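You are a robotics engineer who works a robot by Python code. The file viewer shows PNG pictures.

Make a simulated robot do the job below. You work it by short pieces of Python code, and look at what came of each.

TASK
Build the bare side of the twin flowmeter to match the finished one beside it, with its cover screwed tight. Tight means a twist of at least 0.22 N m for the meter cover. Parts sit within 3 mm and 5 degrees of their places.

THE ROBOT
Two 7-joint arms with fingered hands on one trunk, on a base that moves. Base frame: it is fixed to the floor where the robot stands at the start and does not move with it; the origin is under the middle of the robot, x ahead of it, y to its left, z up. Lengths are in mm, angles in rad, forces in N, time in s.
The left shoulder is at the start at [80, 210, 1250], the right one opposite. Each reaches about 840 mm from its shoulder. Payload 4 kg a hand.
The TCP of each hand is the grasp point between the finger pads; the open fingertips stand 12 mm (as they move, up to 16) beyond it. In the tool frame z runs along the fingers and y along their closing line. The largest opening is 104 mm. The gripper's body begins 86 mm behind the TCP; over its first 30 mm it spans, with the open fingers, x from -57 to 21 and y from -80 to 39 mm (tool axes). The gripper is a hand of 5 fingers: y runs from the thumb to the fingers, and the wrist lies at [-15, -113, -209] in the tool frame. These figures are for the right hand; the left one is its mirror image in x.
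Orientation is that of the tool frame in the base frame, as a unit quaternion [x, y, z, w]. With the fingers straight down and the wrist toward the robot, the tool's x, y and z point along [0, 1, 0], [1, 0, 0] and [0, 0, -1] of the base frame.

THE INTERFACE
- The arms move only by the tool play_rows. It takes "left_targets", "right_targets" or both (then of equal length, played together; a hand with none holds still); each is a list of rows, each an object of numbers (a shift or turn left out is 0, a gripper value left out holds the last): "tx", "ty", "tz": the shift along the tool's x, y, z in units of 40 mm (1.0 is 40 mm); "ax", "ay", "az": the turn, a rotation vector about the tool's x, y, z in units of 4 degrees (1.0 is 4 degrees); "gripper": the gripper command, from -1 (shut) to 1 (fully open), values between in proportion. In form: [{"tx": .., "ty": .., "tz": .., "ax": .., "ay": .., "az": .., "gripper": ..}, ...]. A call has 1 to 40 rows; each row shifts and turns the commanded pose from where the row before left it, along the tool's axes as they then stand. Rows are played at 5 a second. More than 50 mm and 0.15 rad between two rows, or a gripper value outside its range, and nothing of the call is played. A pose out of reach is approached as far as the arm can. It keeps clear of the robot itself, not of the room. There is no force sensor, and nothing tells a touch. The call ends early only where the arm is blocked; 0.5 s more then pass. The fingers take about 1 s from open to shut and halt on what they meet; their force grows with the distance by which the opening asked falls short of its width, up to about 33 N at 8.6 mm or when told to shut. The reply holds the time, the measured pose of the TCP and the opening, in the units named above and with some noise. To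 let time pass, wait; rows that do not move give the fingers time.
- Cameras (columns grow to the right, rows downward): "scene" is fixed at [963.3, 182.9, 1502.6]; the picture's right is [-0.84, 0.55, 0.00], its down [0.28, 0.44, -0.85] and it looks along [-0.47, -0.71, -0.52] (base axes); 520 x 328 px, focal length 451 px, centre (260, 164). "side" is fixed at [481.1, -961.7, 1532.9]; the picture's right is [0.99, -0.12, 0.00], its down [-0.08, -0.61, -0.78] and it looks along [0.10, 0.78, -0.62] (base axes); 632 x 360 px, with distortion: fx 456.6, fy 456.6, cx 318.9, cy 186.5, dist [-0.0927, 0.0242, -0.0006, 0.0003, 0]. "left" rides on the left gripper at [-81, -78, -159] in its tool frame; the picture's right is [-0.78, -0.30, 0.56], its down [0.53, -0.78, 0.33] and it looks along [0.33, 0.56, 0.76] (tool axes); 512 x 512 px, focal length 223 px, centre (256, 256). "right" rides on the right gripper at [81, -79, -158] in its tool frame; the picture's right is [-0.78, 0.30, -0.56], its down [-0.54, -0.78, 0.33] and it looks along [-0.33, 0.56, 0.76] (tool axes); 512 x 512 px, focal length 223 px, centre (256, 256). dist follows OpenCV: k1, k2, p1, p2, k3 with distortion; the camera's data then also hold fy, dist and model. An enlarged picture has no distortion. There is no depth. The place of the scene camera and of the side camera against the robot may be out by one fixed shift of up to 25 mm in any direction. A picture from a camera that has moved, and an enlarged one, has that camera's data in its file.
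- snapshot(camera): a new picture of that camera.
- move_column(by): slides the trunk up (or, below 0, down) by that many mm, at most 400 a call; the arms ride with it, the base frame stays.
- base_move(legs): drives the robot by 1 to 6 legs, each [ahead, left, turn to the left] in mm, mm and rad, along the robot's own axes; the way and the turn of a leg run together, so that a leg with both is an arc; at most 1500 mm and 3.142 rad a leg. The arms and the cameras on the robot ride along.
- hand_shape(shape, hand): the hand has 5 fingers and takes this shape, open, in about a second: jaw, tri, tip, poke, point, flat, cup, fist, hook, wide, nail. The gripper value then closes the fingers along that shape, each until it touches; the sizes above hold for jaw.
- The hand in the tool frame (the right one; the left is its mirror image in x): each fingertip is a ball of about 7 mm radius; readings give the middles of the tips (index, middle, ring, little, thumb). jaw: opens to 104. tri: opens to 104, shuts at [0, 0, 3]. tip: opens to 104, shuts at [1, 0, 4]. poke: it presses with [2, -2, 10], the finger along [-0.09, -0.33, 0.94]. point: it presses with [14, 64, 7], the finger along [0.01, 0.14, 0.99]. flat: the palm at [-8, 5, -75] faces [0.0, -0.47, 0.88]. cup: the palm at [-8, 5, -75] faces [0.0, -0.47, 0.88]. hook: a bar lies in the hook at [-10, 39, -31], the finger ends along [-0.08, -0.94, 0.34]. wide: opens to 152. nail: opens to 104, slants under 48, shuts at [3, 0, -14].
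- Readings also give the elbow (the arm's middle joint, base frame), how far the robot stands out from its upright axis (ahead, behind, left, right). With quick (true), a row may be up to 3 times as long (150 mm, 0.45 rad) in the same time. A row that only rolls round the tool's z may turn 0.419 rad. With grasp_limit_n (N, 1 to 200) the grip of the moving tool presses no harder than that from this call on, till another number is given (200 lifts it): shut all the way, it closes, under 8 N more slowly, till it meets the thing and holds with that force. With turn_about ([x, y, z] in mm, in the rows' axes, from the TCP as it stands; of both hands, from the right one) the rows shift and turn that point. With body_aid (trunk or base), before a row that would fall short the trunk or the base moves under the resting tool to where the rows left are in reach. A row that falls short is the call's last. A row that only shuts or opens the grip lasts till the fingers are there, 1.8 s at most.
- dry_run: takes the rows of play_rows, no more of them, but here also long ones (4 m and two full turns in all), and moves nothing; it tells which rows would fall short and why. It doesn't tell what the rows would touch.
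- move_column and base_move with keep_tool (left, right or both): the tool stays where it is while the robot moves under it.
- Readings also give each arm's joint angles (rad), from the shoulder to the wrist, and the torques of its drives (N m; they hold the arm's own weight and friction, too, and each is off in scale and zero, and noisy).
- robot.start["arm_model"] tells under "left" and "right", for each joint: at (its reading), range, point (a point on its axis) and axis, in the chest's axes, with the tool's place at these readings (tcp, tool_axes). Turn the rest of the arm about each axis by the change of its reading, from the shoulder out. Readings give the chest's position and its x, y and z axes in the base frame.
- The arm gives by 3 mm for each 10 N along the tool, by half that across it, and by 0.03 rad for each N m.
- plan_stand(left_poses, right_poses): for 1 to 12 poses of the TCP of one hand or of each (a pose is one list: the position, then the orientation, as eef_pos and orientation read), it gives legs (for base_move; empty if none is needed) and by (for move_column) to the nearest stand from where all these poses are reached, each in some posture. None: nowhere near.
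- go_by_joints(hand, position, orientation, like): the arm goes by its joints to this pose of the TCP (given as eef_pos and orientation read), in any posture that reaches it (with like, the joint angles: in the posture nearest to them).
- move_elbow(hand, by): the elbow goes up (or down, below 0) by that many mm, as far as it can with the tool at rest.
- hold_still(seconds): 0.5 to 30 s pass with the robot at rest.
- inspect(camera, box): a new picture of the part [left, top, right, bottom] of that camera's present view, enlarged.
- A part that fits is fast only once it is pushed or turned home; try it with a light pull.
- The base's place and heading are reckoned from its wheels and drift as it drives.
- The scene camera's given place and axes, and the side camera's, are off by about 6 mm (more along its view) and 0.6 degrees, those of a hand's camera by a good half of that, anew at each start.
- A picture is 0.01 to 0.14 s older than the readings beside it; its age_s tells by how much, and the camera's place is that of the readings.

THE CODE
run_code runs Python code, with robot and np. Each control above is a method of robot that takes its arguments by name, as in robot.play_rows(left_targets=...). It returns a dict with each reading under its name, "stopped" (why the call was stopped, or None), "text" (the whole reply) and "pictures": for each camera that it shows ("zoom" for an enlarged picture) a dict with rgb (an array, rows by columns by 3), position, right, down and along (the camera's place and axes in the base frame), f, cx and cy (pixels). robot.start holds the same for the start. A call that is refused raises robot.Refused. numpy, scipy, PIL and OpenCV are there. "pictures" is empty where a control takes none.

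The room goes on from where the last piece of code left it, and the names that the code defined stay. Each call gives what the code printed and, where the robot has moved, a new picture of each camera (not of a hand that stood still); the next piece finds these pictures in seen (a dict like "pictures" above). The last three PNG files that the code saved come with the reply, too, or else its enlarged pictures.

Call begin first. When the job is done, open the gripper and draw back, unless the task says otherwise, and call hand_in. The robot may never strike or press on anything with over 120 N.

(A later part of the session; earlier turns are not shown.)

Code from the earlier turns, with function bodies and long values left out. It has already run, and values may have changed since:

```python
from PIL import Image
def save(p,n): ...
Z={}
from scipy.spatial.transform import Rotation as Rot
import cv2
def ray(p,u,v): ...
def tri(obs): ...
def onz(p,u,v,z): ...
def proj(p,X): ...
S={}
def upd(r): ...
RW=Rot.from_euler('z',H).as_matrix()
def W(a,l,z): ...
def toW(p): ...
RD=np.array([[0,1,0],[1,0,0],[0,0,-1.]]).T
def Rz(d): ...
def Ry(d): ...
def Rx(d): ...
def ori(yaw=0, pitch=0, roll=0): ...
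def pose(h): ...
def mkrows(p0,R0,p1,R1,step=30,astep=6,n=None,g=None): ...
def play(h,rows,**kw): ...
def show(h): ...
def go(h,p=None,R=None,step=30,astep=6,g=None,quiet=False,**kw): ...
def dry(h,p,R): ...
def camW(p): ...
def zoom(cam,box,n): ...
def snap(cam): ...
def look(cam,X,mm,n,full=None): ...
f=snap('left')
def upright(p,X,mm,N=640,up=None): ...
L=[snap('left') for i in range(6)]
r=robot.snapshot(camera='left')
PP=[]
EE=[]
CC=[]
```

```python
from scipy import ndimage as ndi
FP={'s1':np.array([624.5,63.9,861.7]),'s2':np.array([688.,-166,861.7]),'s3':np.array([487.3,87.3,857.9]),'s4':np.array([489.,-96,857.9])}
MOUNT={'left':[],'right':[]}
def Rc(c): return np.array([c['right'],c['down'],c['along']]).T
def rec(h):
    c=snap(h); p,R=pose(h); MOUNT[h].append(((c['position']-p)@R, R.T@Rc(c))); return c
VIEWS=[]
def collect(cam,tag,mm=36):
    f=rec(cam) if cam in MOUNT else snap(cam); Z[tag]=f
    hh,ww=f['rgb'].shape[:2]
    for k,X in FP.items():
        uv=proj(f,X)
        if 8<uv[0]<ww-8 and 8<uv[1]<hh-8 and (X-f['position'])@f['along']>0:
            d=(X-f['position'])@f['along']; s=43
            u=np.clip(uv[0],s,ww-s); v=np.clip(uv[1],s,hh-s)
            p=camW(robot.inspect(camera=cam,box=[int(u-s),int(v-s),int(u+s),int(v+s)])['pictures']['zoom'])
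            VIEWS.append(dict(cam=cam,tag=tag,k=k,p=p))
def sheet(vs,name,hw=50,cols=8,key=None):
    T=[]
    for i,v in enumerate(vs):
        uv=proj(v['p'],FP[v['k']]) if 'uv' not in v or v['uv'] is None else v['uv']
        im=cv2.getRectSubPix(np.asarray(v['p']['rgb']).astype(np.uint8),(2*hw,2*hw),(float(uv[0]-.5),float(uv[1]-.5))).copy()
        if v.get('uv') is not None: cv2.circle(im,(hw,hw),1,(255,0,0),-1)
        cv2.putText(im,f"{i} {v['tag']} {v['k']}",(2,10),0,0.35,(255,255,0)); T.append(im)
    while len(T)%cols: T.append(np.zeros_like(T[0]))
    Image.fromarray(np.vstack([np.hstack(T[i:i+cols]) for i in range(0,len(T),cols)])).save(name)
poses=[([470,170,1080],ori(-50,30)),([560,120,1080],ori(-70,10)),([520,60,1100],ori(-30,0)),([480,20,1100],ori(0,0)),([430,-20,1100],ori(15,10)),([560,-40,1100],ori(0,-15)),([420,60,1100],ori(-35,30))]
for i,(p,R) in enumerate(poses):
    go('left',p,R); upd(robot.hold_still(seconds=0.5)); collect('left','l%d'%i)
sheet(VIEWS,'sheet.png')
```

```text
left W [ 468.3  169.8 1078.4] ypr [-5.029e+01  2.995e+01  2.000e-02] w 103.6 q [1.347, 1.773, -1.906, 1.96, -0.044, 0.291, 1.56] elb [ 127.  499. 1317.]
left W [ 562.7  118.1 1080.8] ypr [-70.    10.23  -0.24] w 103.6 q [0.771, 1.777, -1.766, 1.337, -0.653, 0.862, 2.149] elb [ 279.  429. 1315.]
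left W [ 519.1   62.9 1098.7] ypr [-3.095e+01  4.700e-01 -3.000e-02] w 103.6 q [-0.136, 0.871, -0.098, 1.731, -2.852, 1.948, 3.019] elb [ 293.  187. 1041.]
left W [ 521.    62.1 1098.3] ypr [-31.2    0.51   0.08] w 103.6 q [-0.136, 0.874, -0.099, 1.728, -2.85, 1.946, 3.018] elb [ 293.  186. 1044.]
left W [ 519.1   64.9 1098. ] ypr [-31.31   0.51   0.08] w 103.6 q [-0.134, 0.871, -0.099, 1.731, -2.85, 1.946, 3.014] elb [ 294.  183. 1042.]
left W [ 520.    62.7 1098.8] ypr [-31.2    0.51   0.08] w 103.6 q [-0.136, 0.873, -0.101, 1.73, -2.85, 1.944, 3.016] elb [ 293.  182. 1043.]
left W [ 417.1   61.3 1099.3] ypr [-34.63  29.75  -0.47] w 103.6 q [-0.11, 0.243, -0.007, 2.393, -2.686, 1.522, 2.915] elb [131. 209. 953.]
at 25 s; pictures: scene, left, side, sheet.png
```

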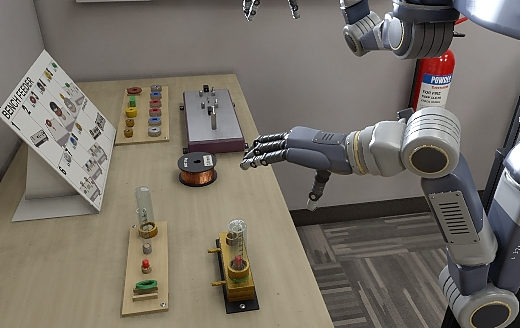

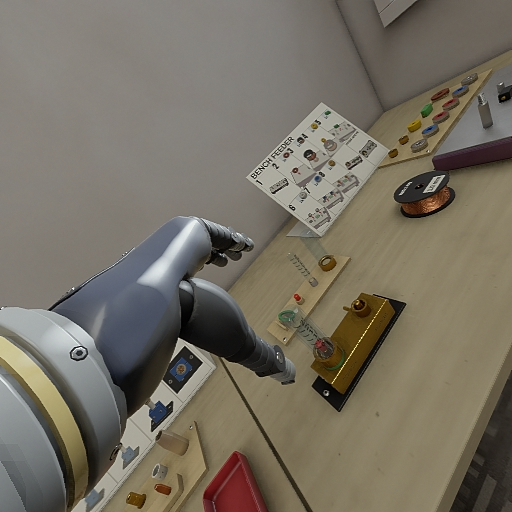

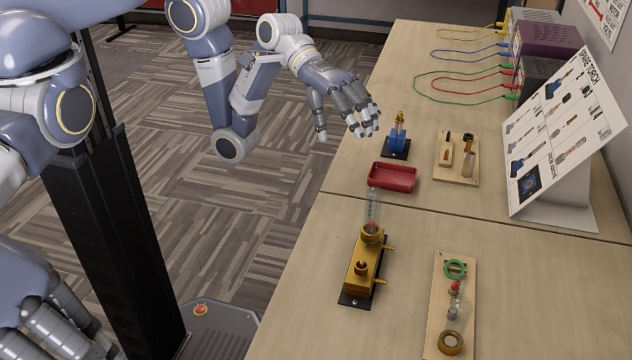

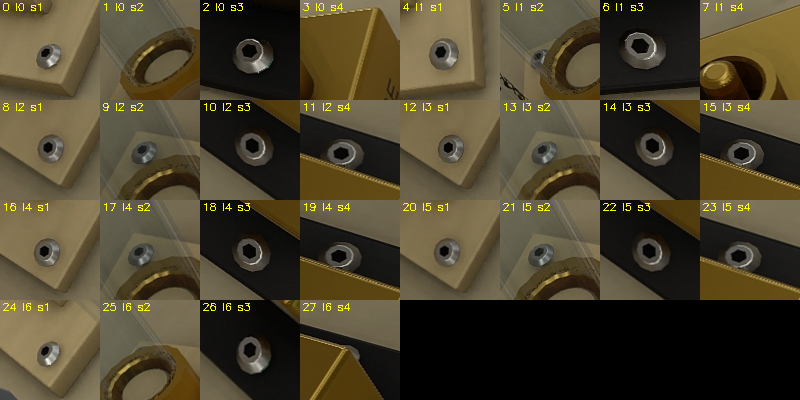

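```python
from scipy.optimize import least_squares
AM=robot.start['arm_model']
def fk(h,q,full=False):
    m=AM[h]; R=np.eye(3); t=np.zeros(3); pts=[]
    for i in range(7):
        ax=np.array(m['axis'][i]); ax=ax/np.linalg.norm(ax); pt=np.array(m['point'][i])
        pts.append(R@pt+t)
        Ri=Rot.from_rotvec(ax*(q[i]-m['at'][i])).as_matrix()
        t=R@(pt-Ri@pt)+t; R=R@Ri
    p=R@np.array(m['tcp'])+t; Rt=R@np.array(m['tool_axes']).T
    C=RW.T@np.array(S['chest axes']).T; c=toW(S['chest position'])
    if full: return C@p+c, C@Rt, np.array([C@x+c for x in pts])
    return C@p+c, C@Rt
def ik(h,p,R,q0,wm=0.02):
    rg=np.array(AM[h]['range']); q0=np.clip(q0,rg[:,0]+1e-3,rg[:,1]-1e-3)
    def res(q):
        pp,RR=fk(h,q); return np.r_[(pp-p)/100,Rot.from_matrix(RR.T@R).as_rotvec()*2,wm*(q-q0)]
    s=least_squares(res,q0,bounds=(rg[:,0],rg[:,1])); e=res(s.x)
    return s.x, np.linalg.norm(e[:3])*100, np.degrees(np.linalg.norm(e[3:6])/2)
for h in('left','right'):
    p,R=fk(h,S[h+'_joint angles']); print(p.round(1),pose(h)[0].round(1),np.degrees(Rot.from_matrix(R.T@pose(h)[1]).as_rotvec()).round(2))
print(S['chest position'],S['chest axes'],S['robot x, y, heading'])
print([m[0].round(1) for m in MOUNT['left']])
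print([np.degrees(Rot.from_matrix(m[1]@MOUNT['left'][0][1].T).as_rotvec()).round(2) for m in MOUNT['left']])
qR=np.array([0.5,1.6,-1.55,1.4,1.06,-1.2,0.0])
for P_ in ([655,20,885],[489,-49,920],[489,-49,1130],[662,-140,960],[662,-140,1060]):
    for yaw in(-30,0,30,60,90,120):
        q,e,a=ik('right',np.array(P_,float),ori(yaw),np.array([0.4,1.5,-1.3,1.5,1.0,-1.2,-0.9]))
        print(P_,yaw,q.round(2),round(e,1),round(a,1),fk('right',q,True)[2][3].round())
```

```text
[ 415.4   62.1 1101.4] [ 417.5   61.2 1099.3] [ 0.08 -0.06 -0.03]
[ 327.6 -490.2 1227. ] [ 330.5 -491.9 1224.3] [0.15 0.2  0.02]
[201.1, -180.5, 1250.3] [[0.9165, -0.4, -0.0014], [0.4, 0.9165, 0.0013], [0.0008, -0.0018, 1.0]] [199.8, -178.6, -0.415]
[array([ -80.6,  -78.8, -159.3]), array([ -82.7,  -79. , -158.8]), array([ -81.9,  -81.3, -158.4]), array([ -81.8,  -81.4, -158.4]), array([ -81.9,  -79.7, -159.7]), array([ -81.2,  -80.1, -159.3]), array([ -81.7,  -79.3, -159.2])]
[array([ 0.,  0., -0.]), array([-0.02,  0.14, -0.11]), array([0.01, 0.15, 0.15]), array([0.01, 0.13, 0.16]), array([0.08, 0.16, 0.09]), array([0.16, 0.19, 0.08]), array([ 0.03,  0.32, -0.04])]
[655, 20, 885] -30 [-0.24  1.2  -1.29  0.57  0.49 -1.28  1.47] 0.0 0.0 [ 354. -161. 1136.]
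[655, 20, 885] 0 [-0.03  1.07 -1.16  0.83  0.44 -1.08  0.93] 0.0 0.0 [ 340. -218. 1100.]
[655, 20, 885] 30 [ 0.08  1.07 -1.15  0.83  0.83 -0.87  0.18] 0.0 0.0 [ 337. -247. 1101.]
[655, 20, 885] 60 [ 0.02  1.14 -1.05  0.54  1.35 -0.94 -0.76] 0.0 0.0 [ 349. -230. 1118.]
[655, 20, 885] 90 [-0.18  1.3  -0.82  0.03  1.49 -1.19 -1.56] 9.7 3.1 [ 363. -171. 1157.]
[655, 20, 885] 120 [-0.2   1.32 -0.86  0.03  1.46 -1.37 -1.97] 33.0 11.0 [ 364. -166. 1163.]
[489, -49, 920] -30 [ 0.17  0.71 -1.11  1.62 -0.01 -1.85  1.39] 0.0 0.0 [ 263. -257. 1017.]
[489, -49, 920] 0 [ 0.41  0.62 -1.17  1.76  0.1  -1.55  0.85] 0.0 0.0 [ 226. -291. 1001.]
[489, -49, 920] 30 [ 0.62  0.67 -1.24  1.76  0.5  -1.3   0.29] 0.0 0.0 [ 218. -329. 1012.]
[489, -49, 920] 60 [ 0.69  0.91 -1.36  1.6   1.08 -1.13 -0.29] 0.0 0.0 [ 248. -372. 1062.]
[489, -49, 920] 90 [ 0.57  0.99 -1.28  1.35  1.46 -1.29 -0.95] 0.0 0.0 [ 280. -357. 1082.]
[489, -49, 920] 120 [ 0.36  1.07 -1.18  1.05  1.59 -1.58 -1.49] 0.0 0.0 [ 317. -316. 1101.]
[489, -49, 1130] -30 [ 0.24  1.64 -1.31  1.66  1.01 -2.01  1.74] 0.1 0.0 [ 367. -297. 1267.]
[489, -49, 1130] 0 [ 0.24  1.24 -0.9   1.8   0.62 -2.01  0.97] 0.0 0.0 [ 348. -289. 1141.]
[489, -49, 1130] 30 [ 0.47  1.32 -1.    1.8   1.03 -1.64  0.55] 0.0 0.0 [ 329. -355. 1166.]
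[489, -49, 1130] 60 [ 0.57  1.39 -1.05  1.64  1.44 -1.45 -0.06] 0.0 0.0 [ 318. -380. 1186.]
[489, -49, 1130] 90 [ 0.48  1.4  -1.01  1.39  1.7  -1.59 -0.67] 0.0 0.0 [ 333. -358. 1188.]
[489, -49, 1130] 120 [ 0.31  1.44 -0.96  1.09  1.81 -1.87 -1.2 ] 0.0 0.0 [ 357. -313. 1199.]
[662, -140, 960] -30 [ 0.25  1.12 -1.09  1.07  0.35 -1.47  1.17] 0.0 0.0 [ 334. -290. 1111.]
[662, -140, 960] 0 [ 0.4   1.07 -1.07  1.17  0.55 -1.23  0.59] 0.0 0.0 [ 311. -325. 1097.]
[662, -140, 960] 30 [ 0.48  1.14 -1.12  1.06  1.03 -1.07 -0.1 ] 0.0 0.0 [ 310. -349. 1117.]
[662, -140, 960] 60 [ 0.39  1.21 -1.02  0.73  1.42 -1.21 -0.9 ] 0.0 0.0 [ 331. -328. 1136.]
[662, -140, 960] 90 [ 0.09  1.42 -0.83  0.03  1.48 -1.5  -1.7 ] 2.2 0.7 [ 372. -249. 1193.]
[662, -140, 960] 120 [ 0.05  1.44 -0.89  0.03  1.43 -1.66 -2.11] 24.2 8.3 [ 374. -239. 1199.]
[662, -140, 1060] -30 [ 0.24  1.31 -1.04  1.1   0.47 -1.64  1.11] 0.0 0.0 [ 355. -293. 1164.]
[662, -140, 1060] 0 [ 0.4   1.28 -1.03  1.2   0.7  -1.4   0.6 ] 0.0 0.0 [ 336. -333. 1154.]
[662, -140, 1060] 30 [ 0.48  1.32 -1.06  1.09  1.12 -1.24 -0.04] 0.0 0.0 [ 329. -356. 1168.]
[662, -140, 1060] 60 [ 0.39  1.38 -0.97  0.78  1.45 -1.36 -0.78] 0.0 0.0 [ 344. -335. 1183.]
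[662, -140, 1060] 90 [ 0.1   1.58 -0.84  0.06  1.48 -1.64 -1.58] 0.3 0.1 [ 377. -252. 1241.]
[662, -140, 1060] 120 [ 0.06  1.6  -0.87  0.03  1.45 -1.8  -2.02] 22.9 7.6 [ 379. -240. 1247.]
at 25 s; pictures: none, as the robot has not moved
```

```python
def go(h,p=None,R=None,step=30,astep=6,g=None,quiet=False,**kw):
    p0,R0=pose(h)
    p=p0 if p is None else np.array(p,float); R=R0 if R is None else R
    r=play(h,mkrows(p0,R0,p,R,step,astep,g=g),**kw)
    p1,R1=pose(h)
    if not quiet: show(h)
    if np.linalg.norm(p1-p)>8 or np.degrees(Rot.from_matrix(R1.T@R).magnitude())>3:
        print(r['text'][:300], '...', r['text'][-400:]); raise RuntimeError('fell short')
    return r
def toB(p,R): return [float(x) for x in W(*p)], [float(x) for x in Rot.from_matrix(RW@R).as_quat()]
def gj(h,p,R,like):
    a,b=toB(p,R); r=upd(robot.go_by_joints(hand=h,position=a,orientation=b,like=[float(x) for x in like])); show(h); return r
go('left',[450,150,1200],ori(-35,40))
q,e,a=ik('left',np.array([480,200,1200.]),ori(-15,30),np.array([0.9,1.6,-1.6,1.9,0.8,-1.0,1.0])); print(q,e,a)
gj('left',[480,200,1200],ori(-15,30),q)
```

```text
left W [ 452.6  150.3 1202.9] ypr [-34.98  40.13   0.09] w 103.6 q [0.166, 0.634, 0.232, 2.269, -2.248, 1.751, 2.852] elb [238. 234. 996.]
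[ 1.35684363  1.61988604 -1.22280569  2.22594001  1.04548586 -0.90164775
  0.83718101] 0.019576255365803305 0.005204228005861315
left W [ 480.2  200.1 1200.1] ypr [-15.06  29.85  -0.16] w 103.6 q [1.354, 1.602, -1.169, 2.222, 1.093, -0.941, 0.794] elb [ 123.  510. 1244.]
at 32 s; pictures: scene, left, side
```

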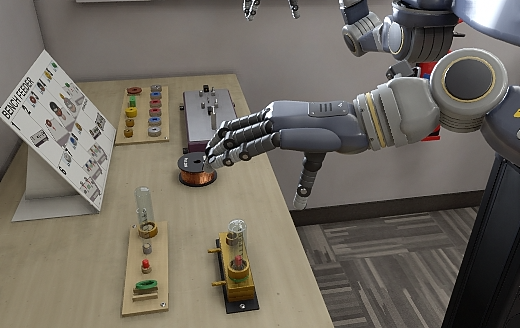

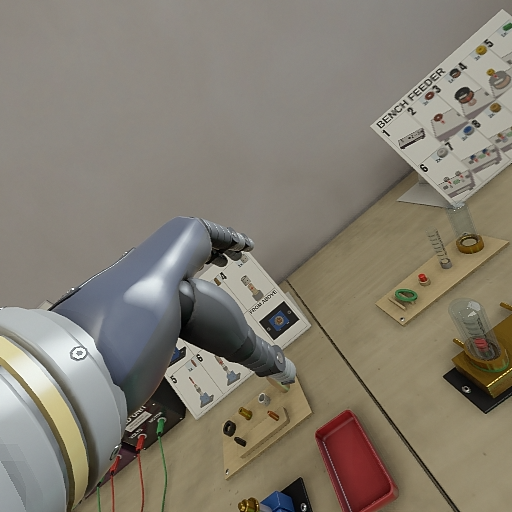

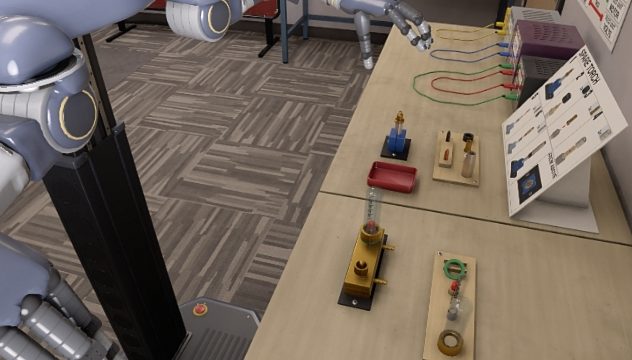

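```python
n0=len(VIEWS)
poses=[([520,40,1120],ori(0,5)),([480,-60,1100],ori(5,10)),([600,-80,1090],ori(-10,0)),([560,0,1100],ori(30,0))]
for i,(p,R) in enumerate(poses):
    go('left',p,R); upd(robot.hold_still(seconds=0.5)); collect('left','l%d'%(i+7))
go('left',[540,100,1130],ori(0,15));go('left',[500,300,1130],ori(-15,20))
poses=[([480,-300,1160],ori(10,10)),([480,-140,1100],ori(10,10)),([560,-100,1080],ori(50,0)),([560,-180,1080],ori(80,10)),([480,-20,1100],ori(10,5)),([620,-60,1080],ori(20,0))]
for i,(p,R) in enumerate(poses):
    go('right',p,R); upd(robot.hold_still(seconds=0.5)); collect('right','r%d'%i)
sheet(VIEWS[n0:],'sheet.png')
```

```text
left W [ 521.5   38.4 1119.7] ypr [0.16 5.18 0.17] w 103.6 q [0.419, 1.749, -1.461, 1.763, 1.045, -1.485, 1.365] elb [ 342.  348. 1301.]
left W [ 479.4  -59.5 1101.5] ypr [ 5.17  9.99 -0.26] w 103.6 q [0.033, 1.745, -1.573, 1.698, 0.932, -1.681, 1.716] elb [ 374.  243. 1301.]
left W [ 600.5  -80.3 1089.2] ypr [-10.17  -0.1    0.05] w 103.6 q [0.007, 1.656, -1.511, 1.129, 1.089, -1.29, 0.998] elb [ 376.  235. 1272.]
left W [5.5840e+02 7.0000e-01 1.1004e+03] ypr [ 3.026e+01  3.200e-01 -2.000e-02] w 103.6 q [0.054, 1.726, -1.546, 1.306, 1.066, -1.747, 1.703] elb [ 376.  246. 1293.]
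left W [ 540.8  101.  1130.6] ypr [-0.21 15.17  0.15] w 103.6 q [0.658, 1.761, -1.492, 1.909, 0.894, -1.33, 1.361] elb [ 302.  409. 1308.]
left W [ 497.5  299.5 1128.3] ypr [-14.68  19.63  -0.14] w 103.6 q [1.536, 1.642, -1.449, 1.993, 1.417, -0.688, 0.325] elb [  67.  511. 1266.]
right W [ 479.3 -297.3 1159.3] ypr [1.032e+01 9.800e+00 1.000e-02] w 103.7 q [1.211, 1.244, -0.867, 1.955, 1.182, -1.553, 0.293] elb [ 165. -477. 1138.]
right W [ 481.8 -139.8 1100.7] ypr [ 9.74 10.13  0.1 ] w 103.7 q [0.831, 1.189, -1.148, 2.119, 0.766, -1.581, 0.805] elb [ 254. -423. 1130.]
right W [ 558.7 -102.  1078.9] ypr [50.02  0.18 -0.29] w 103.7 q [0.625, 1.283, -1.082, 1.487, 1.302, -1.365, -0.15] elb [ 306. -390. 1156.]
right W [ 557.3 -179.  1080.1] ypr [ 7.982e+01  1.009e+01 -4.000e-02] w 103.7 q [0.712, 1.232, -0.923, 1.166, 1.703, -1.58, -1.019] elb [ 282. -404. 1138.]
right W [ 480.7  -22.4 1100.4] ypr [9.87 4.79 0.18] w 103.7 q [0.384, 1.34, -1.194, 1.916, 0.763, -1.71, 1.087] elb [ 345. -335. 1174.]
right W [ 618.6  -58.9 1078.5] ypr [20.05 -0.08 -0.08] w 103.7 q [0.386, 1.374, -1.145, 1.332, 0.96, -1.353, 0.478] elb [ 346. -337. 1181.]
at 61 s; pictures: scene, right, left, side, sheet.png
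```

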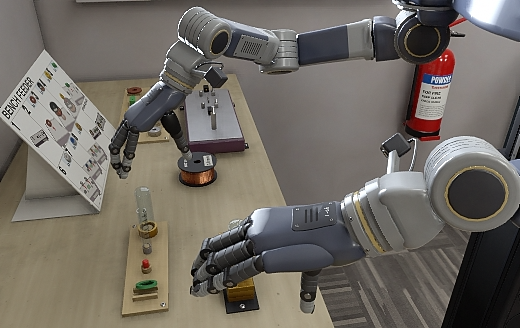

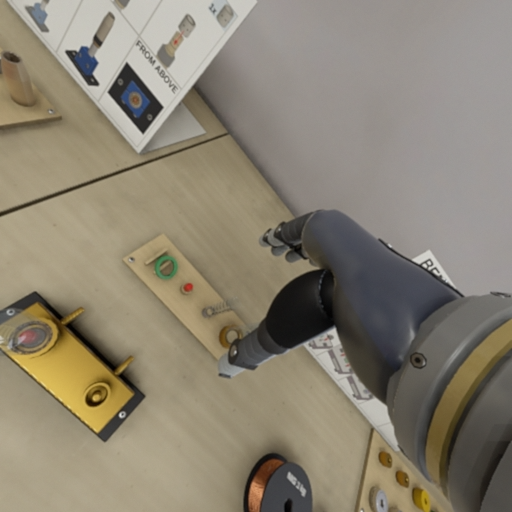

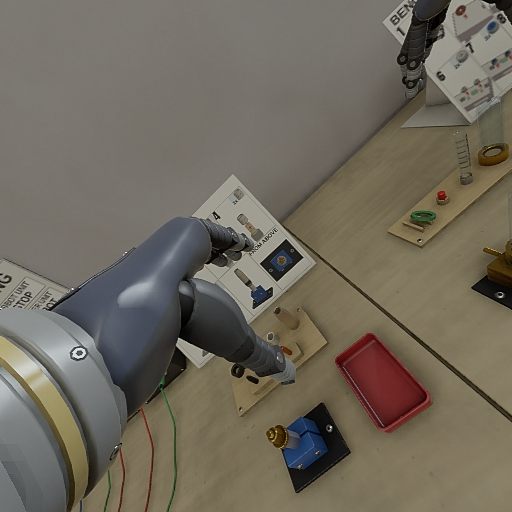

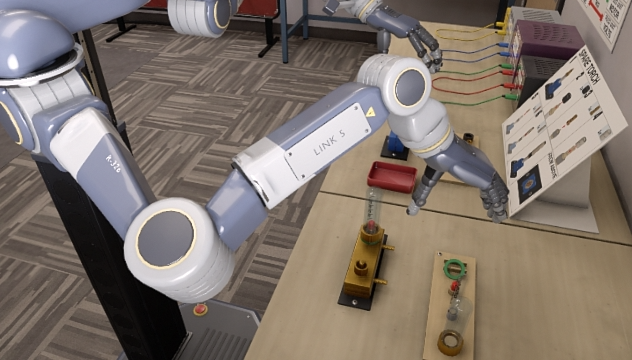

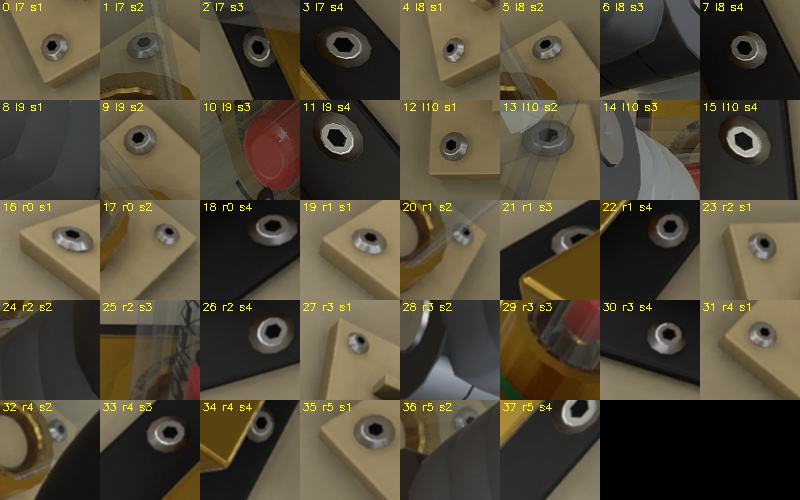

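```python
seed={0:(47,53),2:(53,52),4:(42,52),6:(40,46),8:(47,46),9:(45,48),10:(53,45),11:(41,53),16:(44,50),17:(41,50),18:(50,48),19:(39,55),24:(45,52),26:(51,51)}
s2={0:(51,46),1:(45,41),2:(57,46),3:(44,44),4:(51,48),5:(46,44),7:(45,46),9:(38,37),11:(38,38),12:(51,45),13:(51,35),15:(43,40),16:(73,33),17:(70,31),18:(73,25),19:(70,37),20:(65,30),22:(70,26),23:(64,43),26:(73,31),27:(58,40),30:(67,35),31:(63,32),32:(60,28),33:(70,30),34:(62,23),35:(75,27),36:(68,17),37:(78,10)}
seed.update({k+28:v for k,v in s2.items()})
def hexc(p,uv):
    g=ndi.gaussian_filter(np.asarray(p['rgb']).astype(float).mean(2),0.7)
    u,v=int(uv[0]),int(uv[1]); w=16
    if u<w or v<w or u+w>=g.shape[1] or v+w>=g.shape[0]: return None
    sub=g[v-w:v+w+1,u-w:u+w+1]; c=sub[w-2:w+3,w-2:w+3]; lo=c.min(); iy,ix=np.unravel_index(c.argmin(),c.shape)
    hi=np.percentile(sub[w-9:w+10,w-9:w+10],85)
    for fr in(0.4,0.3,0.2,0.12):
        lab,_=ndi.label(sub<lo+fr*(hi-lo)); m=lab==lab[w-2+iy,w-2+ix]
        if not(m[0].any() or m[-1].any() or m[:,0].any() or m[:,-1].any()):
            cy,cx=ndi.center_of_mass(m); return np.array([u-w+cx+.5,v-w+cy+.5])
    return None
for i,v in enumerate(VIEWS):
    v['uv']=None
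    if i in seed: v['uv']=hexc(v['p'],proj(v['p'],FP[v['k']])+np.array(seed[i])-50+.5)
G=[v for v in VIEWS if v['uv'] is not None]
sheet(G,'sheet.png',hw=40,cols=10)
def corr(p,x):
    R=Rc(p); U,_,Vt=np.linalg.svd(R); R=U@Vt
    q=dict(p); q['position']=p['position']+R@x[:3]; R2=R@Rot.from_rotvec(x[3:6],degrees=True).as_matrix()
    q['right'],q['down'],q['along']=R2.T; return q
keys=list(FP)
def resid(x,pr=True):
    cs={'left':x[:6],'right':x[6:12]}; pts=dict(zip(keys,x[12:].reshape(-1,3))); out=[]
    for v in G:
        q=corr(v['p'],cs[v['cam']]); X=pts[v['k']]
        out+=list((proj(q,X)-v['uv'])*((X-q['position'])@q['along'])/q['f']/0.4)
    if pr: out+=list(x[:3]/3)+list(x[3:6]/.35)+list(x[6:9]/3)+list(x[9:12]/.35)
    return np.array(out)
x0=np.r_[np.zeros(12),np.concatenate([FP[k] for k in keys])]
s=least_squares(resid,x0,loss='soft_l1'); print(s.x[:12].round(2)); print(s.x[12:].reshape(-1,3).round(1))
rr=resid(s.x,False).reshape(-1,2)*0.4
print(np.sqrt((rr**2).mean()))
for v,e in zip(G,rr): print(v['tag'],v['k'],e.round(2),end='; ')
print(np.sqrt(np.diag(np.linalg.inv(s.jac.T@s.jac))).round(2))
```

```text
[ 1.52  2.09 -1.32  0.35 -0.12 -0.18 -3.75  2.72 -2.03 -0.32  0.11 -0.14]
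[[ 627.    63.2  859.9]
 [ 693.1 -167.8  860.7]
 [ 487.6   85.7  855.6]
 [ 490.7  -96.1  855.8]]
0.5646147989119383
l0 s1 [-0.19  0.05]; l0 s3 [-0.07 -0.06]; l1 s1 [ 0.25 -0.06]; l1 s3 [0.64 0.37]; l2 s1 [-0.9   0.04]; l2 s2 [-0.68  0.08]; l2 s3 [-0.77  0.05]; l2 s4 [-0.65 -0.12]; l4 s1 [ 0.25 -1.18]; l4 s2 [ 0.39 -0.52]; l4 s3 [-0.06 -1.39]; l4 s4 [-0.05 -0.82]; l6 s1 [ 0.81 -0.15]; l6 s3 [ 0.51 -0.15]; l7 s1 [-1.17  0.33]; l7 s2 [-0.73  0.36]; l7 s3 [-1.47  0.46]; l7 s4 [-1.    0.54]; l8 s1 [ 0.28 -0.29]; l8 s2 [ 0.51 -0.36]; l8 s4 [ 0.13 -0.26]; l9 s2 [0.81 0.31]; l9 s4 [0.49 1.04]; l10 s1 [0.21 0.29]; l10 s2 [-0.16 -0.06]; l10 s4 [0.21 0.37]; r0 s1 [-0.08  0.08]; r0 s2 [0.37 0.09]; r0 s4 [0.25 0.56]; r1 s1 [-0.35 -1.17]; r1 s2 [-0.41 -0.86]; r1 s4 [-0.56 -0.55]; r2 s1 [ 0.59 -1.61]; r2 s4 [ 0.38 -1.44]; r3 s1 [-0.13  0.62]; r3 s4 [0.03 0.37]; r4 s1 [0.06 0.23]; r4 s2 [ 0.04 -0.16]; r4 s3 [0.29 0.5 ]; r4 s4 [0.05 0.17]; r5 s1 [-0.17 -0.07]; r5 s2 [-0.04  0.49]; r5 s4 [-0.35  0.01]; [1.42 1.36 1.04 0.17 0.18 0.12 0.91 1.45 1.06 0.18 0.12 0.07 0.31 0.28
 0.79 0.65 0.41 1.38 0.39 0.41 0.74 0.37 0.29 0.99]
at 61 s; pictures: sheet.png
```

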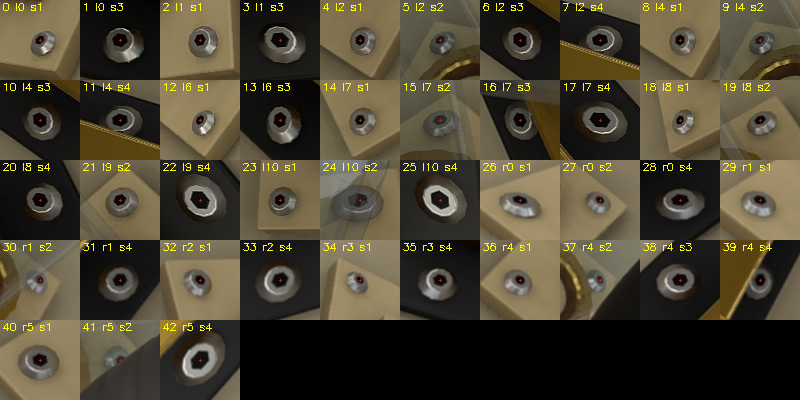

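```python
tags=sorted(set(v['tag'] for v in G))
def resid2(x,pr=True):
    cs={'left':x[:6],'right':x[6:12]}; pts=dict(zip(keys,x[12:24].reshape(-1,3))); tv=dict(zip(tags,x[24:].reshape(-1,6))); out=[]
    for v in G:
        q=corr(v['p'],cs[v['cam']]+tv[v['tag']]); X=pts[v['k']]
        out+=list((proj(q,X)-v['uv'])*((X-q['position'])@q['along'])/q['f']/0.12)
    if pr:
        out+=list(x[:3]/2.5)+list(x[3:6]/.3)+list(x[6:9]/2.5)+list(x[9:12]/.3)+list((x[24:].reshape(-1,6)/np.array([.6,.6,.6,.08,.08,.08])).ravel())
        out+=[(pts['s1'][2]-pts['s2'][2])/.2,(pts['s3'][2]-pts['s4'][2])/.2]
    return np.array(out)
s=least_squares(resid2,np.r_[s.x,np.zeros(6*len(tags))]); print(s.x[:12].round(2)); print(s.x[12:24].reshape(-1,3).round(1))
print(np.sqrt((resid2(s.x,False)**2).mean())*0.12, s.x[24:].reshape(-1,6).std(0).round(2))
print(np.sqrt(np.diag(np.linalg.inv(s.jac.T@s.jac)))[:24].round(2))
CAL={'left':s.x[:6].copy(),'right':s.x[6:12].copy()}; FP=dict(zip(keys,s.x[12:24].reshape(-1,3).copy()))
TV=dict(zip(tags,s.x[24:].reshape(-1,6).copy()))
print(np.linalg.norm(FP['s3']-FP['s4']),np.linalg.norm(FP['s1']-FP['s2']), np.degrees(np.arctan2(*(FP['s3']-FP['s4'])[:2])))
for h in MOUNT:
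    print(h,np.mean([m[0] for m in MOUNT[h]],0).round(2),np.std([m[0] for m in MOUNT[h]],0).round(2))
go('right',[560,-300,1150],ori(20,10))
for cam,tag in(('scene','sc'),('side','sd')):
    f=snap(cam); Z[tag]=f
    print(cam,f['position'].round(),{k:proj(f,X).round() for k,X in FP.items()})
pa=zoom('scene',[115,215,275,320],'fa'); pb=zoom('side',[330,215,500,360],'fb')
```

```text
[ 0.19 -1.06 -0.46  0.02  0.08  0.01 -2.23  3.49 -1.25 -0.22 -0.06 -0.02]
[[ 627.3   63.   859.9]
 [ 693.5 -167.9  859.9]
 [ 487.9   85.5  856.1]
 [ 491.1  -96.3  856.2]]
0.04188786057542555 [0.32 0.29 0.31 0.04 0.04 0.05]
[0.96 0.78 1.16 0.1  0.1  0.1  0.88 0.99 1.16 0.12 0.09 0.1  0.49 0.49
 1.18 0.63 0.59 1.19 0.52 0.54 1.07 0.51 0.51 1.08]
181.80249692253477 240.185084174211 -1.005577094101407
left [ -81.57  -79.63 -158.94] [0.74 1.01 0.55]
right [  80.85  -78.11 -159.37] [0.61 0.62 1.05]
right W [ 560.4 -297.8 1151.1] ypr [ 2.012e+01  9.900e+00 -1.000e-02] w 103.7 q [1.049, 1.286, -0.904, 1.613, 1.237, -1.4, 0.005] elb [ 209. -464. 1152.]
scene [ 553.  639. 1503.] {'s1': array([167., 308.]), 's2': array([137., 230.]), 's3': array([245., 310.]), 's4': array([232., 243.])}
side [ 573. -603. 1533.] {'s1': array([442., 259.]), 's2': array([472., 372.]), 's3': array([375., 238.]), 's4': array([357., 307.])}
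at 64 s; pictures: scene, right, side, fa.png, fb.png
```

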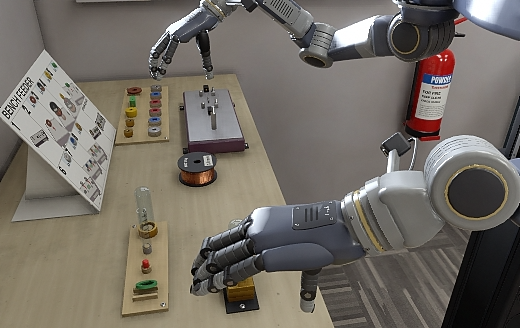

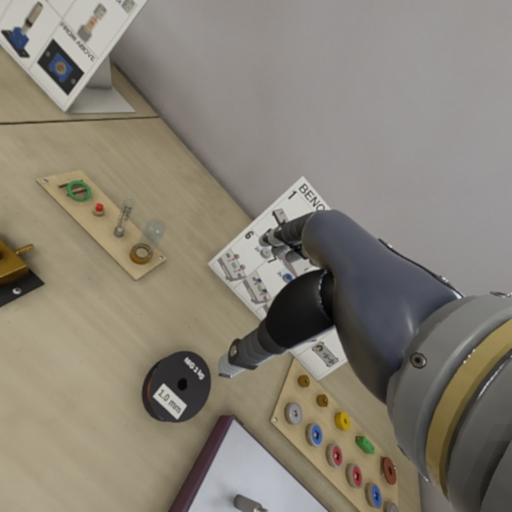

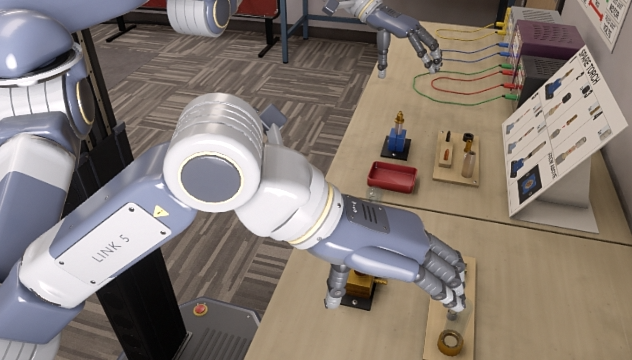

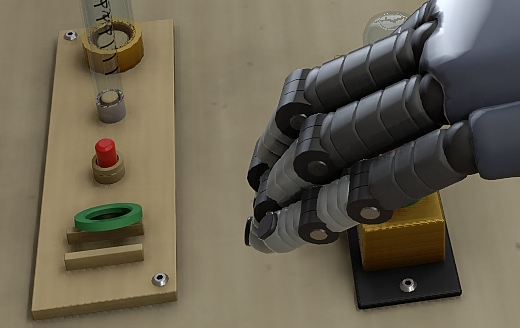

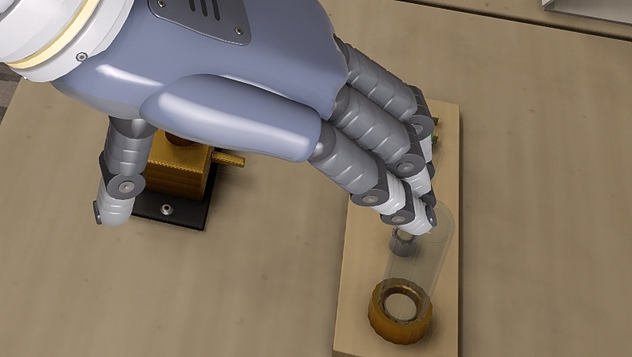

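```python
CAL['scene']=np.zeros(6);CAL['side']=np.zeros(6)
def rawzoom(cam,f,uv,s):
    hh,ww=f['rgb'].shape[:2]; sx=s*ww/hh
    u=np.clip(uv[0],sx,ww-sx); v=np.clip(uv[1],s,hh-s)
    return camW(robot.inspect(camera=cam,box=[int(u-sx),int(v-s),int(u+sx),int(v+s)])['pictures']['zoom'])
def view(cam,use=None,verbose=True):
    f=rec(cam) if cam in MOUNT else snap(cam); c=CAL[cam]; hh,ww=f['rgb'].shape[:2]; obs=[]
    if cam in MOUNT:
      for k,X in FP.items():
        if use is not None and k not in use: continue
        uv=proj(corr(f,c),X)
        if 8<uv[0]<ww-8 and 8<uv[1]<hh-8 and (X-f['position'])@f['along']>0:
            p=rawzoom(cam,f,uv,43); q=corr(p,c); u0=proj(q,X); sc=q['f']/((X-q['position'])@q['along'])
            g=np.asarray(p['rgb']).astype(float).mean(2)
            d=ndi.gaussian_filter(g,2.2*sc)-ndi.gaussian_filter(g,0.6*sc); w=int(2.0*sc); u,v=int(u0[0]),int(u0[1])
            if min(u,v)<w+17 or max(u,v)>511-w-17: continue
            sub=d[v-w:v+w+1,u-w:u+w+1]; iy,ix=np.unravel_index(sub.argmax(),sub.shape)
            if sub.max()<14 or iy in(0,2*w) or ix in(0,2*w): continue
            e=hexc(p,(u-w+ix,v-w+iy))
            if e is not None and np.linalg.norm(e-np.array([u-w+ix,v-w+iy]))<0.7*sc: obs.append((k,p,e))
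    dx=np.zeros(6)
    if obs:
        def rs(x):
            o=[]
            for k,p,e in obs:
                q=corr(p,c+x); o+=list((proj(q,FP[k])-e)*((FP[k]-q['position'])@q['along'])/q['f']/0.12)
            return np.r_[o,x/np.array([.6,.6,.6,.08,.08,.08])]
        s=least_squares(rs,dx); dx=s.x
        if verbose: print(cam,'reg',[o[0] for o in obs],dx.round(2),'res',(rs(dx)[:-6]*.12).round(2))
    elif verbose: print(cam,'no screws')
    F=corr(f,c+dx); F['cam']=cam; F['c']=c+dx; return F
def lk(F,X,mm,N=640,up=None):
    X=np.asarray(X,float); uv=proj(F,X); dv=X-F['position']; d=dv@F['along']
    s=max(mm*F['f']/d/2*1.25*np.linalg.norm(dv)/d,20); s=min(s,F['rgb'].shape[0]/2-1)
    return upright(corr(rawzoom(F['cam'],F,uv,s),F['c']),X,mm,N,up)
go('right',[480,-380,1170],ori(20,10))
go('left',[560,150,1090],ori(-35,35)); upd(robot.hold_still(seconds=0.5))
F=view('left'); A={}
A['ring1']=lk(F,[657,17,872],70); A['boss1']=lk(F,[490,-50,900],70); A['done1']=lk(F,[488,40,950],150); A['tube1']=lk(F,[660,-110,915],170); A['float1']=lk(F,[660,-27,875],50)
go('left',[600,20,1070],ori(-15,35)); upd(robot.hold_still(seconds=0.5))
F=view('left')
A['ring2']=lk(F,[657,17,872],70); A['boss2']=lk(F,[490,-50,900],70); A['tube2']=lk(F,[660,-110,915],170); A['float2']=lk(F,[660,-27,875],50)
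def side(names,fn):
    Image.fromarray(np.hstack([ (A[n] if isinstance(n,str) else n)['rgb'] for n in names])).save(fn)
side(['ring1','ring2'],'o1.png');side(['boss1','done1'],'o2.png');side(['tube1','tube2'],'o3.png')
```

```text
right W [ 481.9 -379.3 1171.3] ypr [ 2.012e+01  9.900e+00 -1.000e-02] w 103.7 q [1.314, 1.253, -0.782, 1.682, 1.415, -1.55, -0.178] elb [ 141. -484. 1142.]
left W [ 560.7  150.  1091.1] ypr [-35.32  34.86  -0.1 ] w 103.6 q [1.175, 1.388, -1.623, 1.859, 1.168, -0.323, 0.222] elb [ 173.  492. 1192.]
left reg ['s1', 's2'] [-0.53  0.31 -0.03  0.01  0.04  0.12] res [-0.08  0.01  0.06  0.  ]
left W [ 601.    20.3 1068.9] ypr [-15.02  35.09  -0.04] w 103.6 q [0.504, 0.916, -1.286, 1.784, 0.021, -1.028, 0.908] elb [ 272.  342. 1062.]
left no screws
at 70 s; pictures: scene, right, left, side, o1.png, o2.png, o3.png
```

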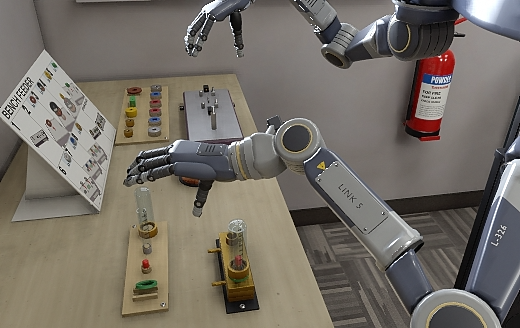

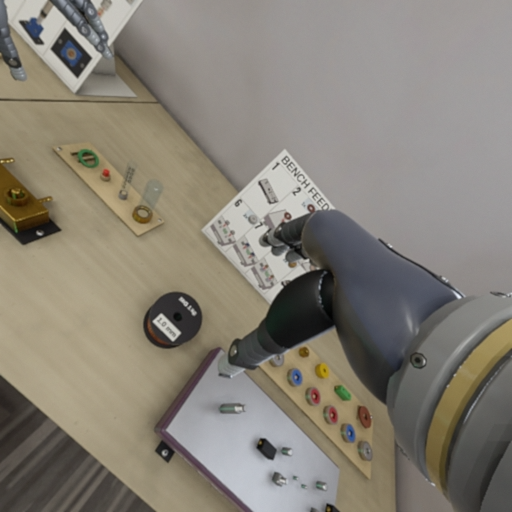

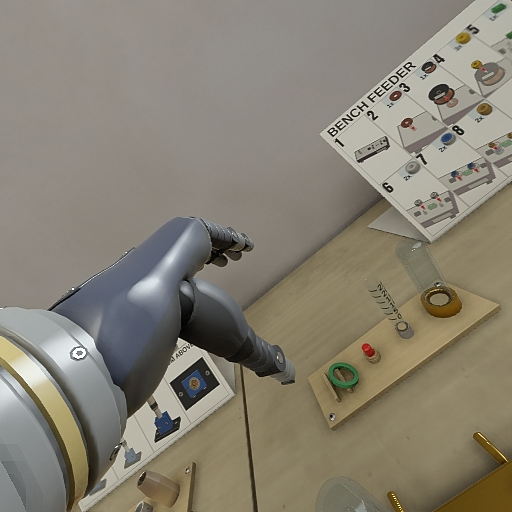

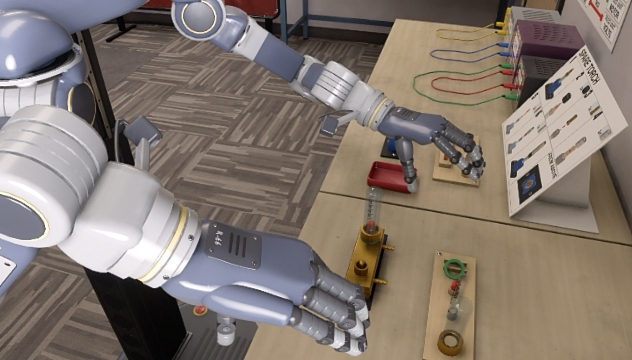

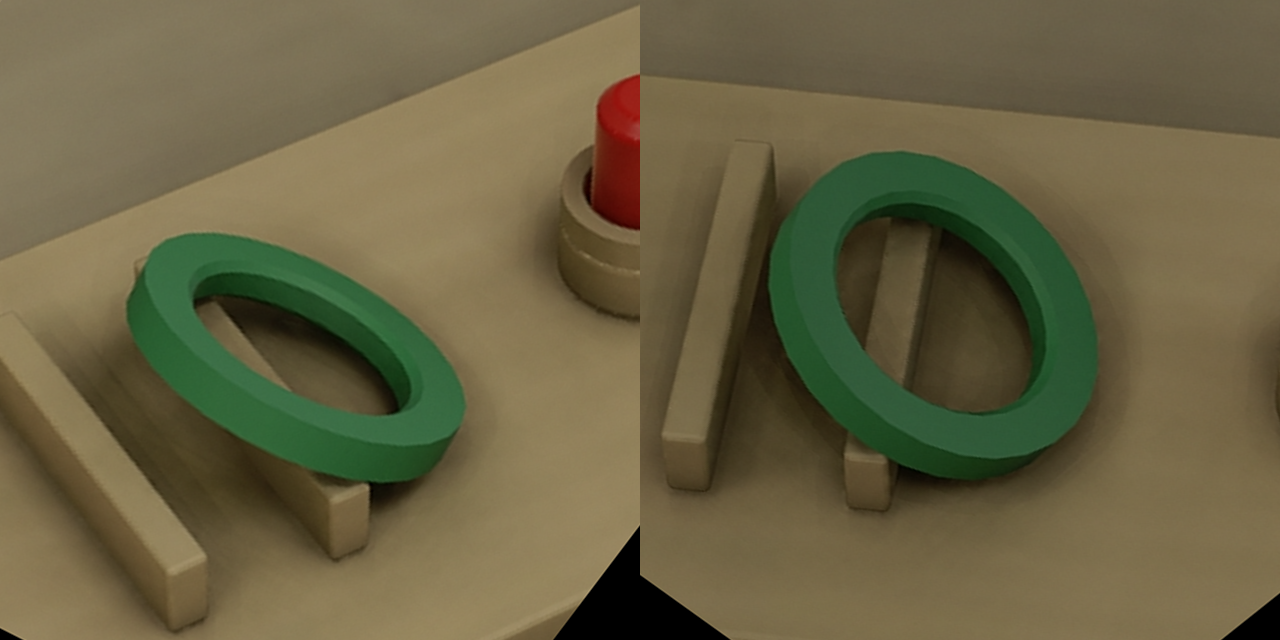

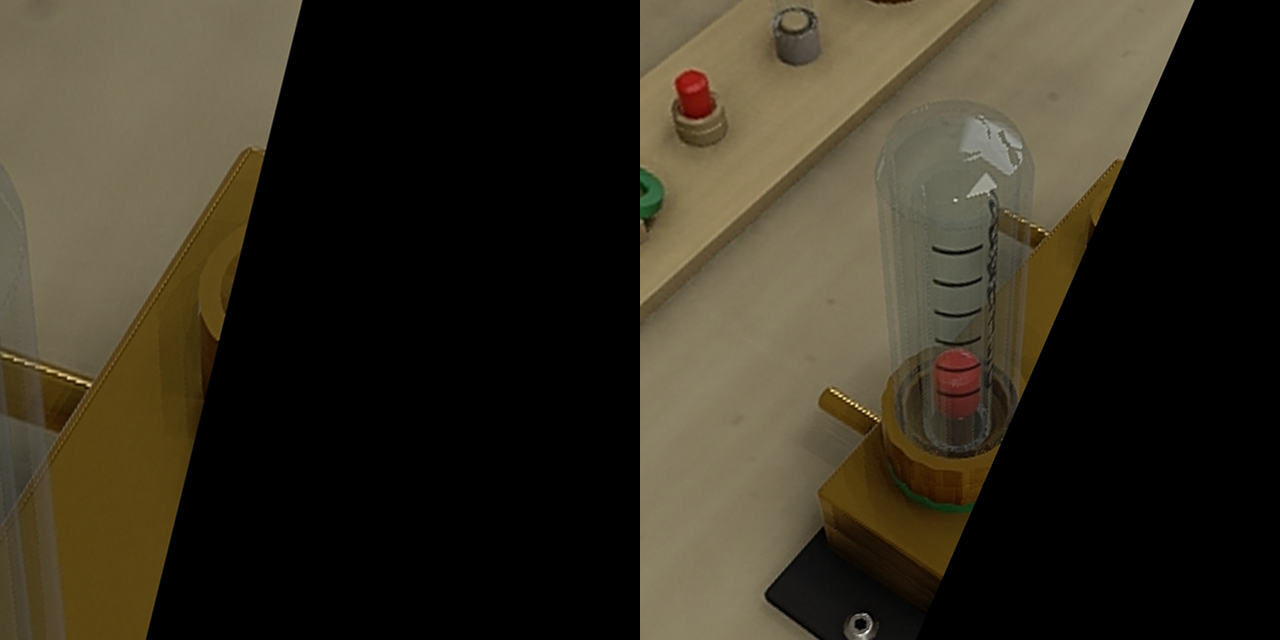

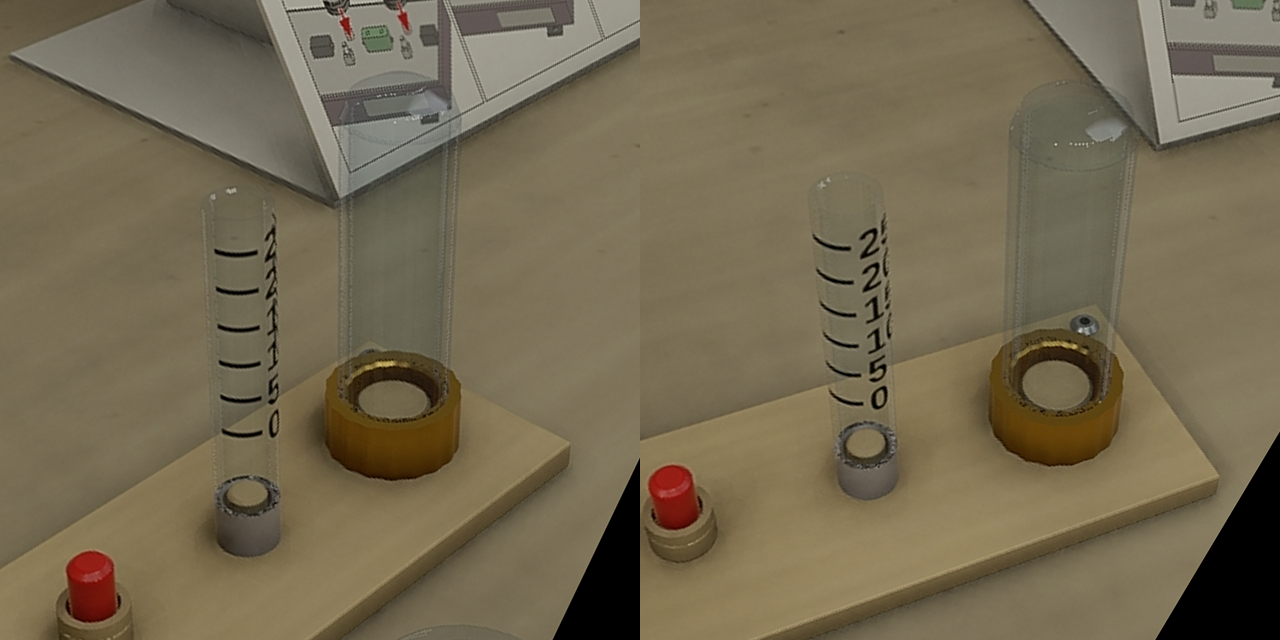

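```python
def view(cam,use=None,verbose=True):
    f=rec(cam) if cam in MOUNT else snap(cam); c=CAL[cam]; hh,ww=f['rgb'].shape[:2]; obs=[]; tiles=[]
    if cam in MOUNT:
      for k,X in FP.items():
        if use is not None and k not in use: continue
        uv=proj(corr(f,c),X)
        if 6<uv[0]<ww-6 and 6<uv[1]<hh-6 and (X-f['position'])@f['along']>0:
            p=rawzoom(cam,f,uv,43); q=corr(p,c)
            U=upright(q,X,16,160,up=(0,0,1) if abs((X-q['position'])[2])<0.98*np.linalg.norm(X-q['position']) else (1,0,0))
            g=U['rgb'].astype(float).mean(2)
            d=ndi.gaussian_filter(g,20)-ndi.gaussian_filter(g,6); w=28
            d=ndi.gaussian_filter(g,14)-ndi.gaussian_filter(g,6)
            sub=d[80-w:81+w,80-w:81+w]; iy,ix=np.unravel_index(sub.argmax(),sub.shape); ok=False
            if sub.max()>9 and 0<iy<2*w and 0<ix<2*w:
                cy,cx=80-w+iy,80-w+ix; gs=ndi.gaussian_filter(g,1); lo=gs[cy,cx]; hi=np.percentile(gs[cy-22:cy+23,cx-22:cx+23],80)
                for fr in(0.4,0.3,0.2,0.12):
                    lab,_=ndi.label(gs<lo+fr*(hi-lo)); m=lab==lab[cy,cx]
                    if lab[cy,cx] and 150<m.sum()<1500:
                        my,mx=ndi.center_of_mass(m)
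                        if np.hypot(my-cy,mx-cx)<5: ok=True; break
            if ok:
                o,dd=ray(U,mx+.5,my+.5); obs.append((k,p,proj(q,o+dd*300)))
    dx=np.zeros(6)
    if obs:
        def rs(x):
            o=[]
            for k,p,e in obs:
                q=corr(p,c+x); o+=list((proj(q,FP[k])-e)*((FP[k]-q['position'])@q['along'])/q['f']/0.12)
            return np.r_[o,x/np.array([.6,.6,.6,.08,.08,.08])]
        s=least_squares(rs,dx,loss='soft_l1'); dx=s.x
        if verbose: print(cam,'reg',[o[0] for o in obs],dx.round(2),'res',(rs(dx)[:-6]*.12).round(2))
    elif verbose: print(cam,'no screws')
    F=corr(f,c+dx); F['cam']=cam; F['c']=c+dx; F['dx']=dx; return F
F=view('left')
A['ring2']=lk(F,[657,17,872],70); A['tube2']=lk(F,[660,-110,915],170); A['float2']=lk(F,[660,-27,875],50)
go('left',[560,20,1110],ori(-15,25))
go('left',[450,-20,1090],ori(-5,25)); upd(robot.hold_still(seconds=0.5))
F=view('left'); A['boss1']=lk(F,[490,-50,900],70); A['done2']=lk(F,[488,40,950],150)
go('left',[530,20,1090],ori(-40,5)); upd(robot.hold_still(seconds=0.5))
F=view('left'); A['boss2']=lk(F,[490,-50,900],70); A['ring3']=lk(F,[657,17,872],70);A['tube3']=lk(F,[660,-110,915],170);A['float3']=lk(F,[660,-27,875],50)
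side(['boss1','boss2'],'o1.png');side(['float1','float2'],'o2.png');side(['done2','tube3'],'o3.png')
```

```text
left reg ['s1', 's2'] [ 0.52  0.7  -1.32 -0.2   0.07 -0.02] res [ 0.02  0.02  0.   -0.01]
left W [ 557.5   18.6 1111.7] ypr [-15.03  24.96   0.22] w 103.6 q [0.417, 1.086, -1.15, 1.885, 0.323, -1.379, 0.841] elb [ 311.  334. 1101.]
left W [ 452.8  -19.9 1089.8] ypr [-4.75 25.3  -0.4 ] w 103.6 q [0.15, 1.018, -1.299, 2.086, 0.003, -1.861, 1.185] elb [ 324.  271. 1087.]
left reg ['s1', 's2', 's4'] [ 0.2   0.14  0.18 -0.01  0.   -0.03] res [ 0.04 -0.02 -0.04  0.01  0.01  0.02]
left W [ 529.7   21.9 1089.3] ypr [-39.96   4.73   0.07] w 103.6 q [0.426, 1.166, -0.998, 1.684, 0.948, -1.436, 0.264] elb [ 318.  339. 1120.]
left reg ['s1', 's2', 's3', 's4'] [ 0.3  -0.46 -0.85  0.07  0.01 -0.01] res [-0.05 -0.03 -0.03 -0.01  0.04 -0.02  0.06  0.04]
at 75 s; pictures: scene, left, side, o1.png, o2.png, o3.png
```

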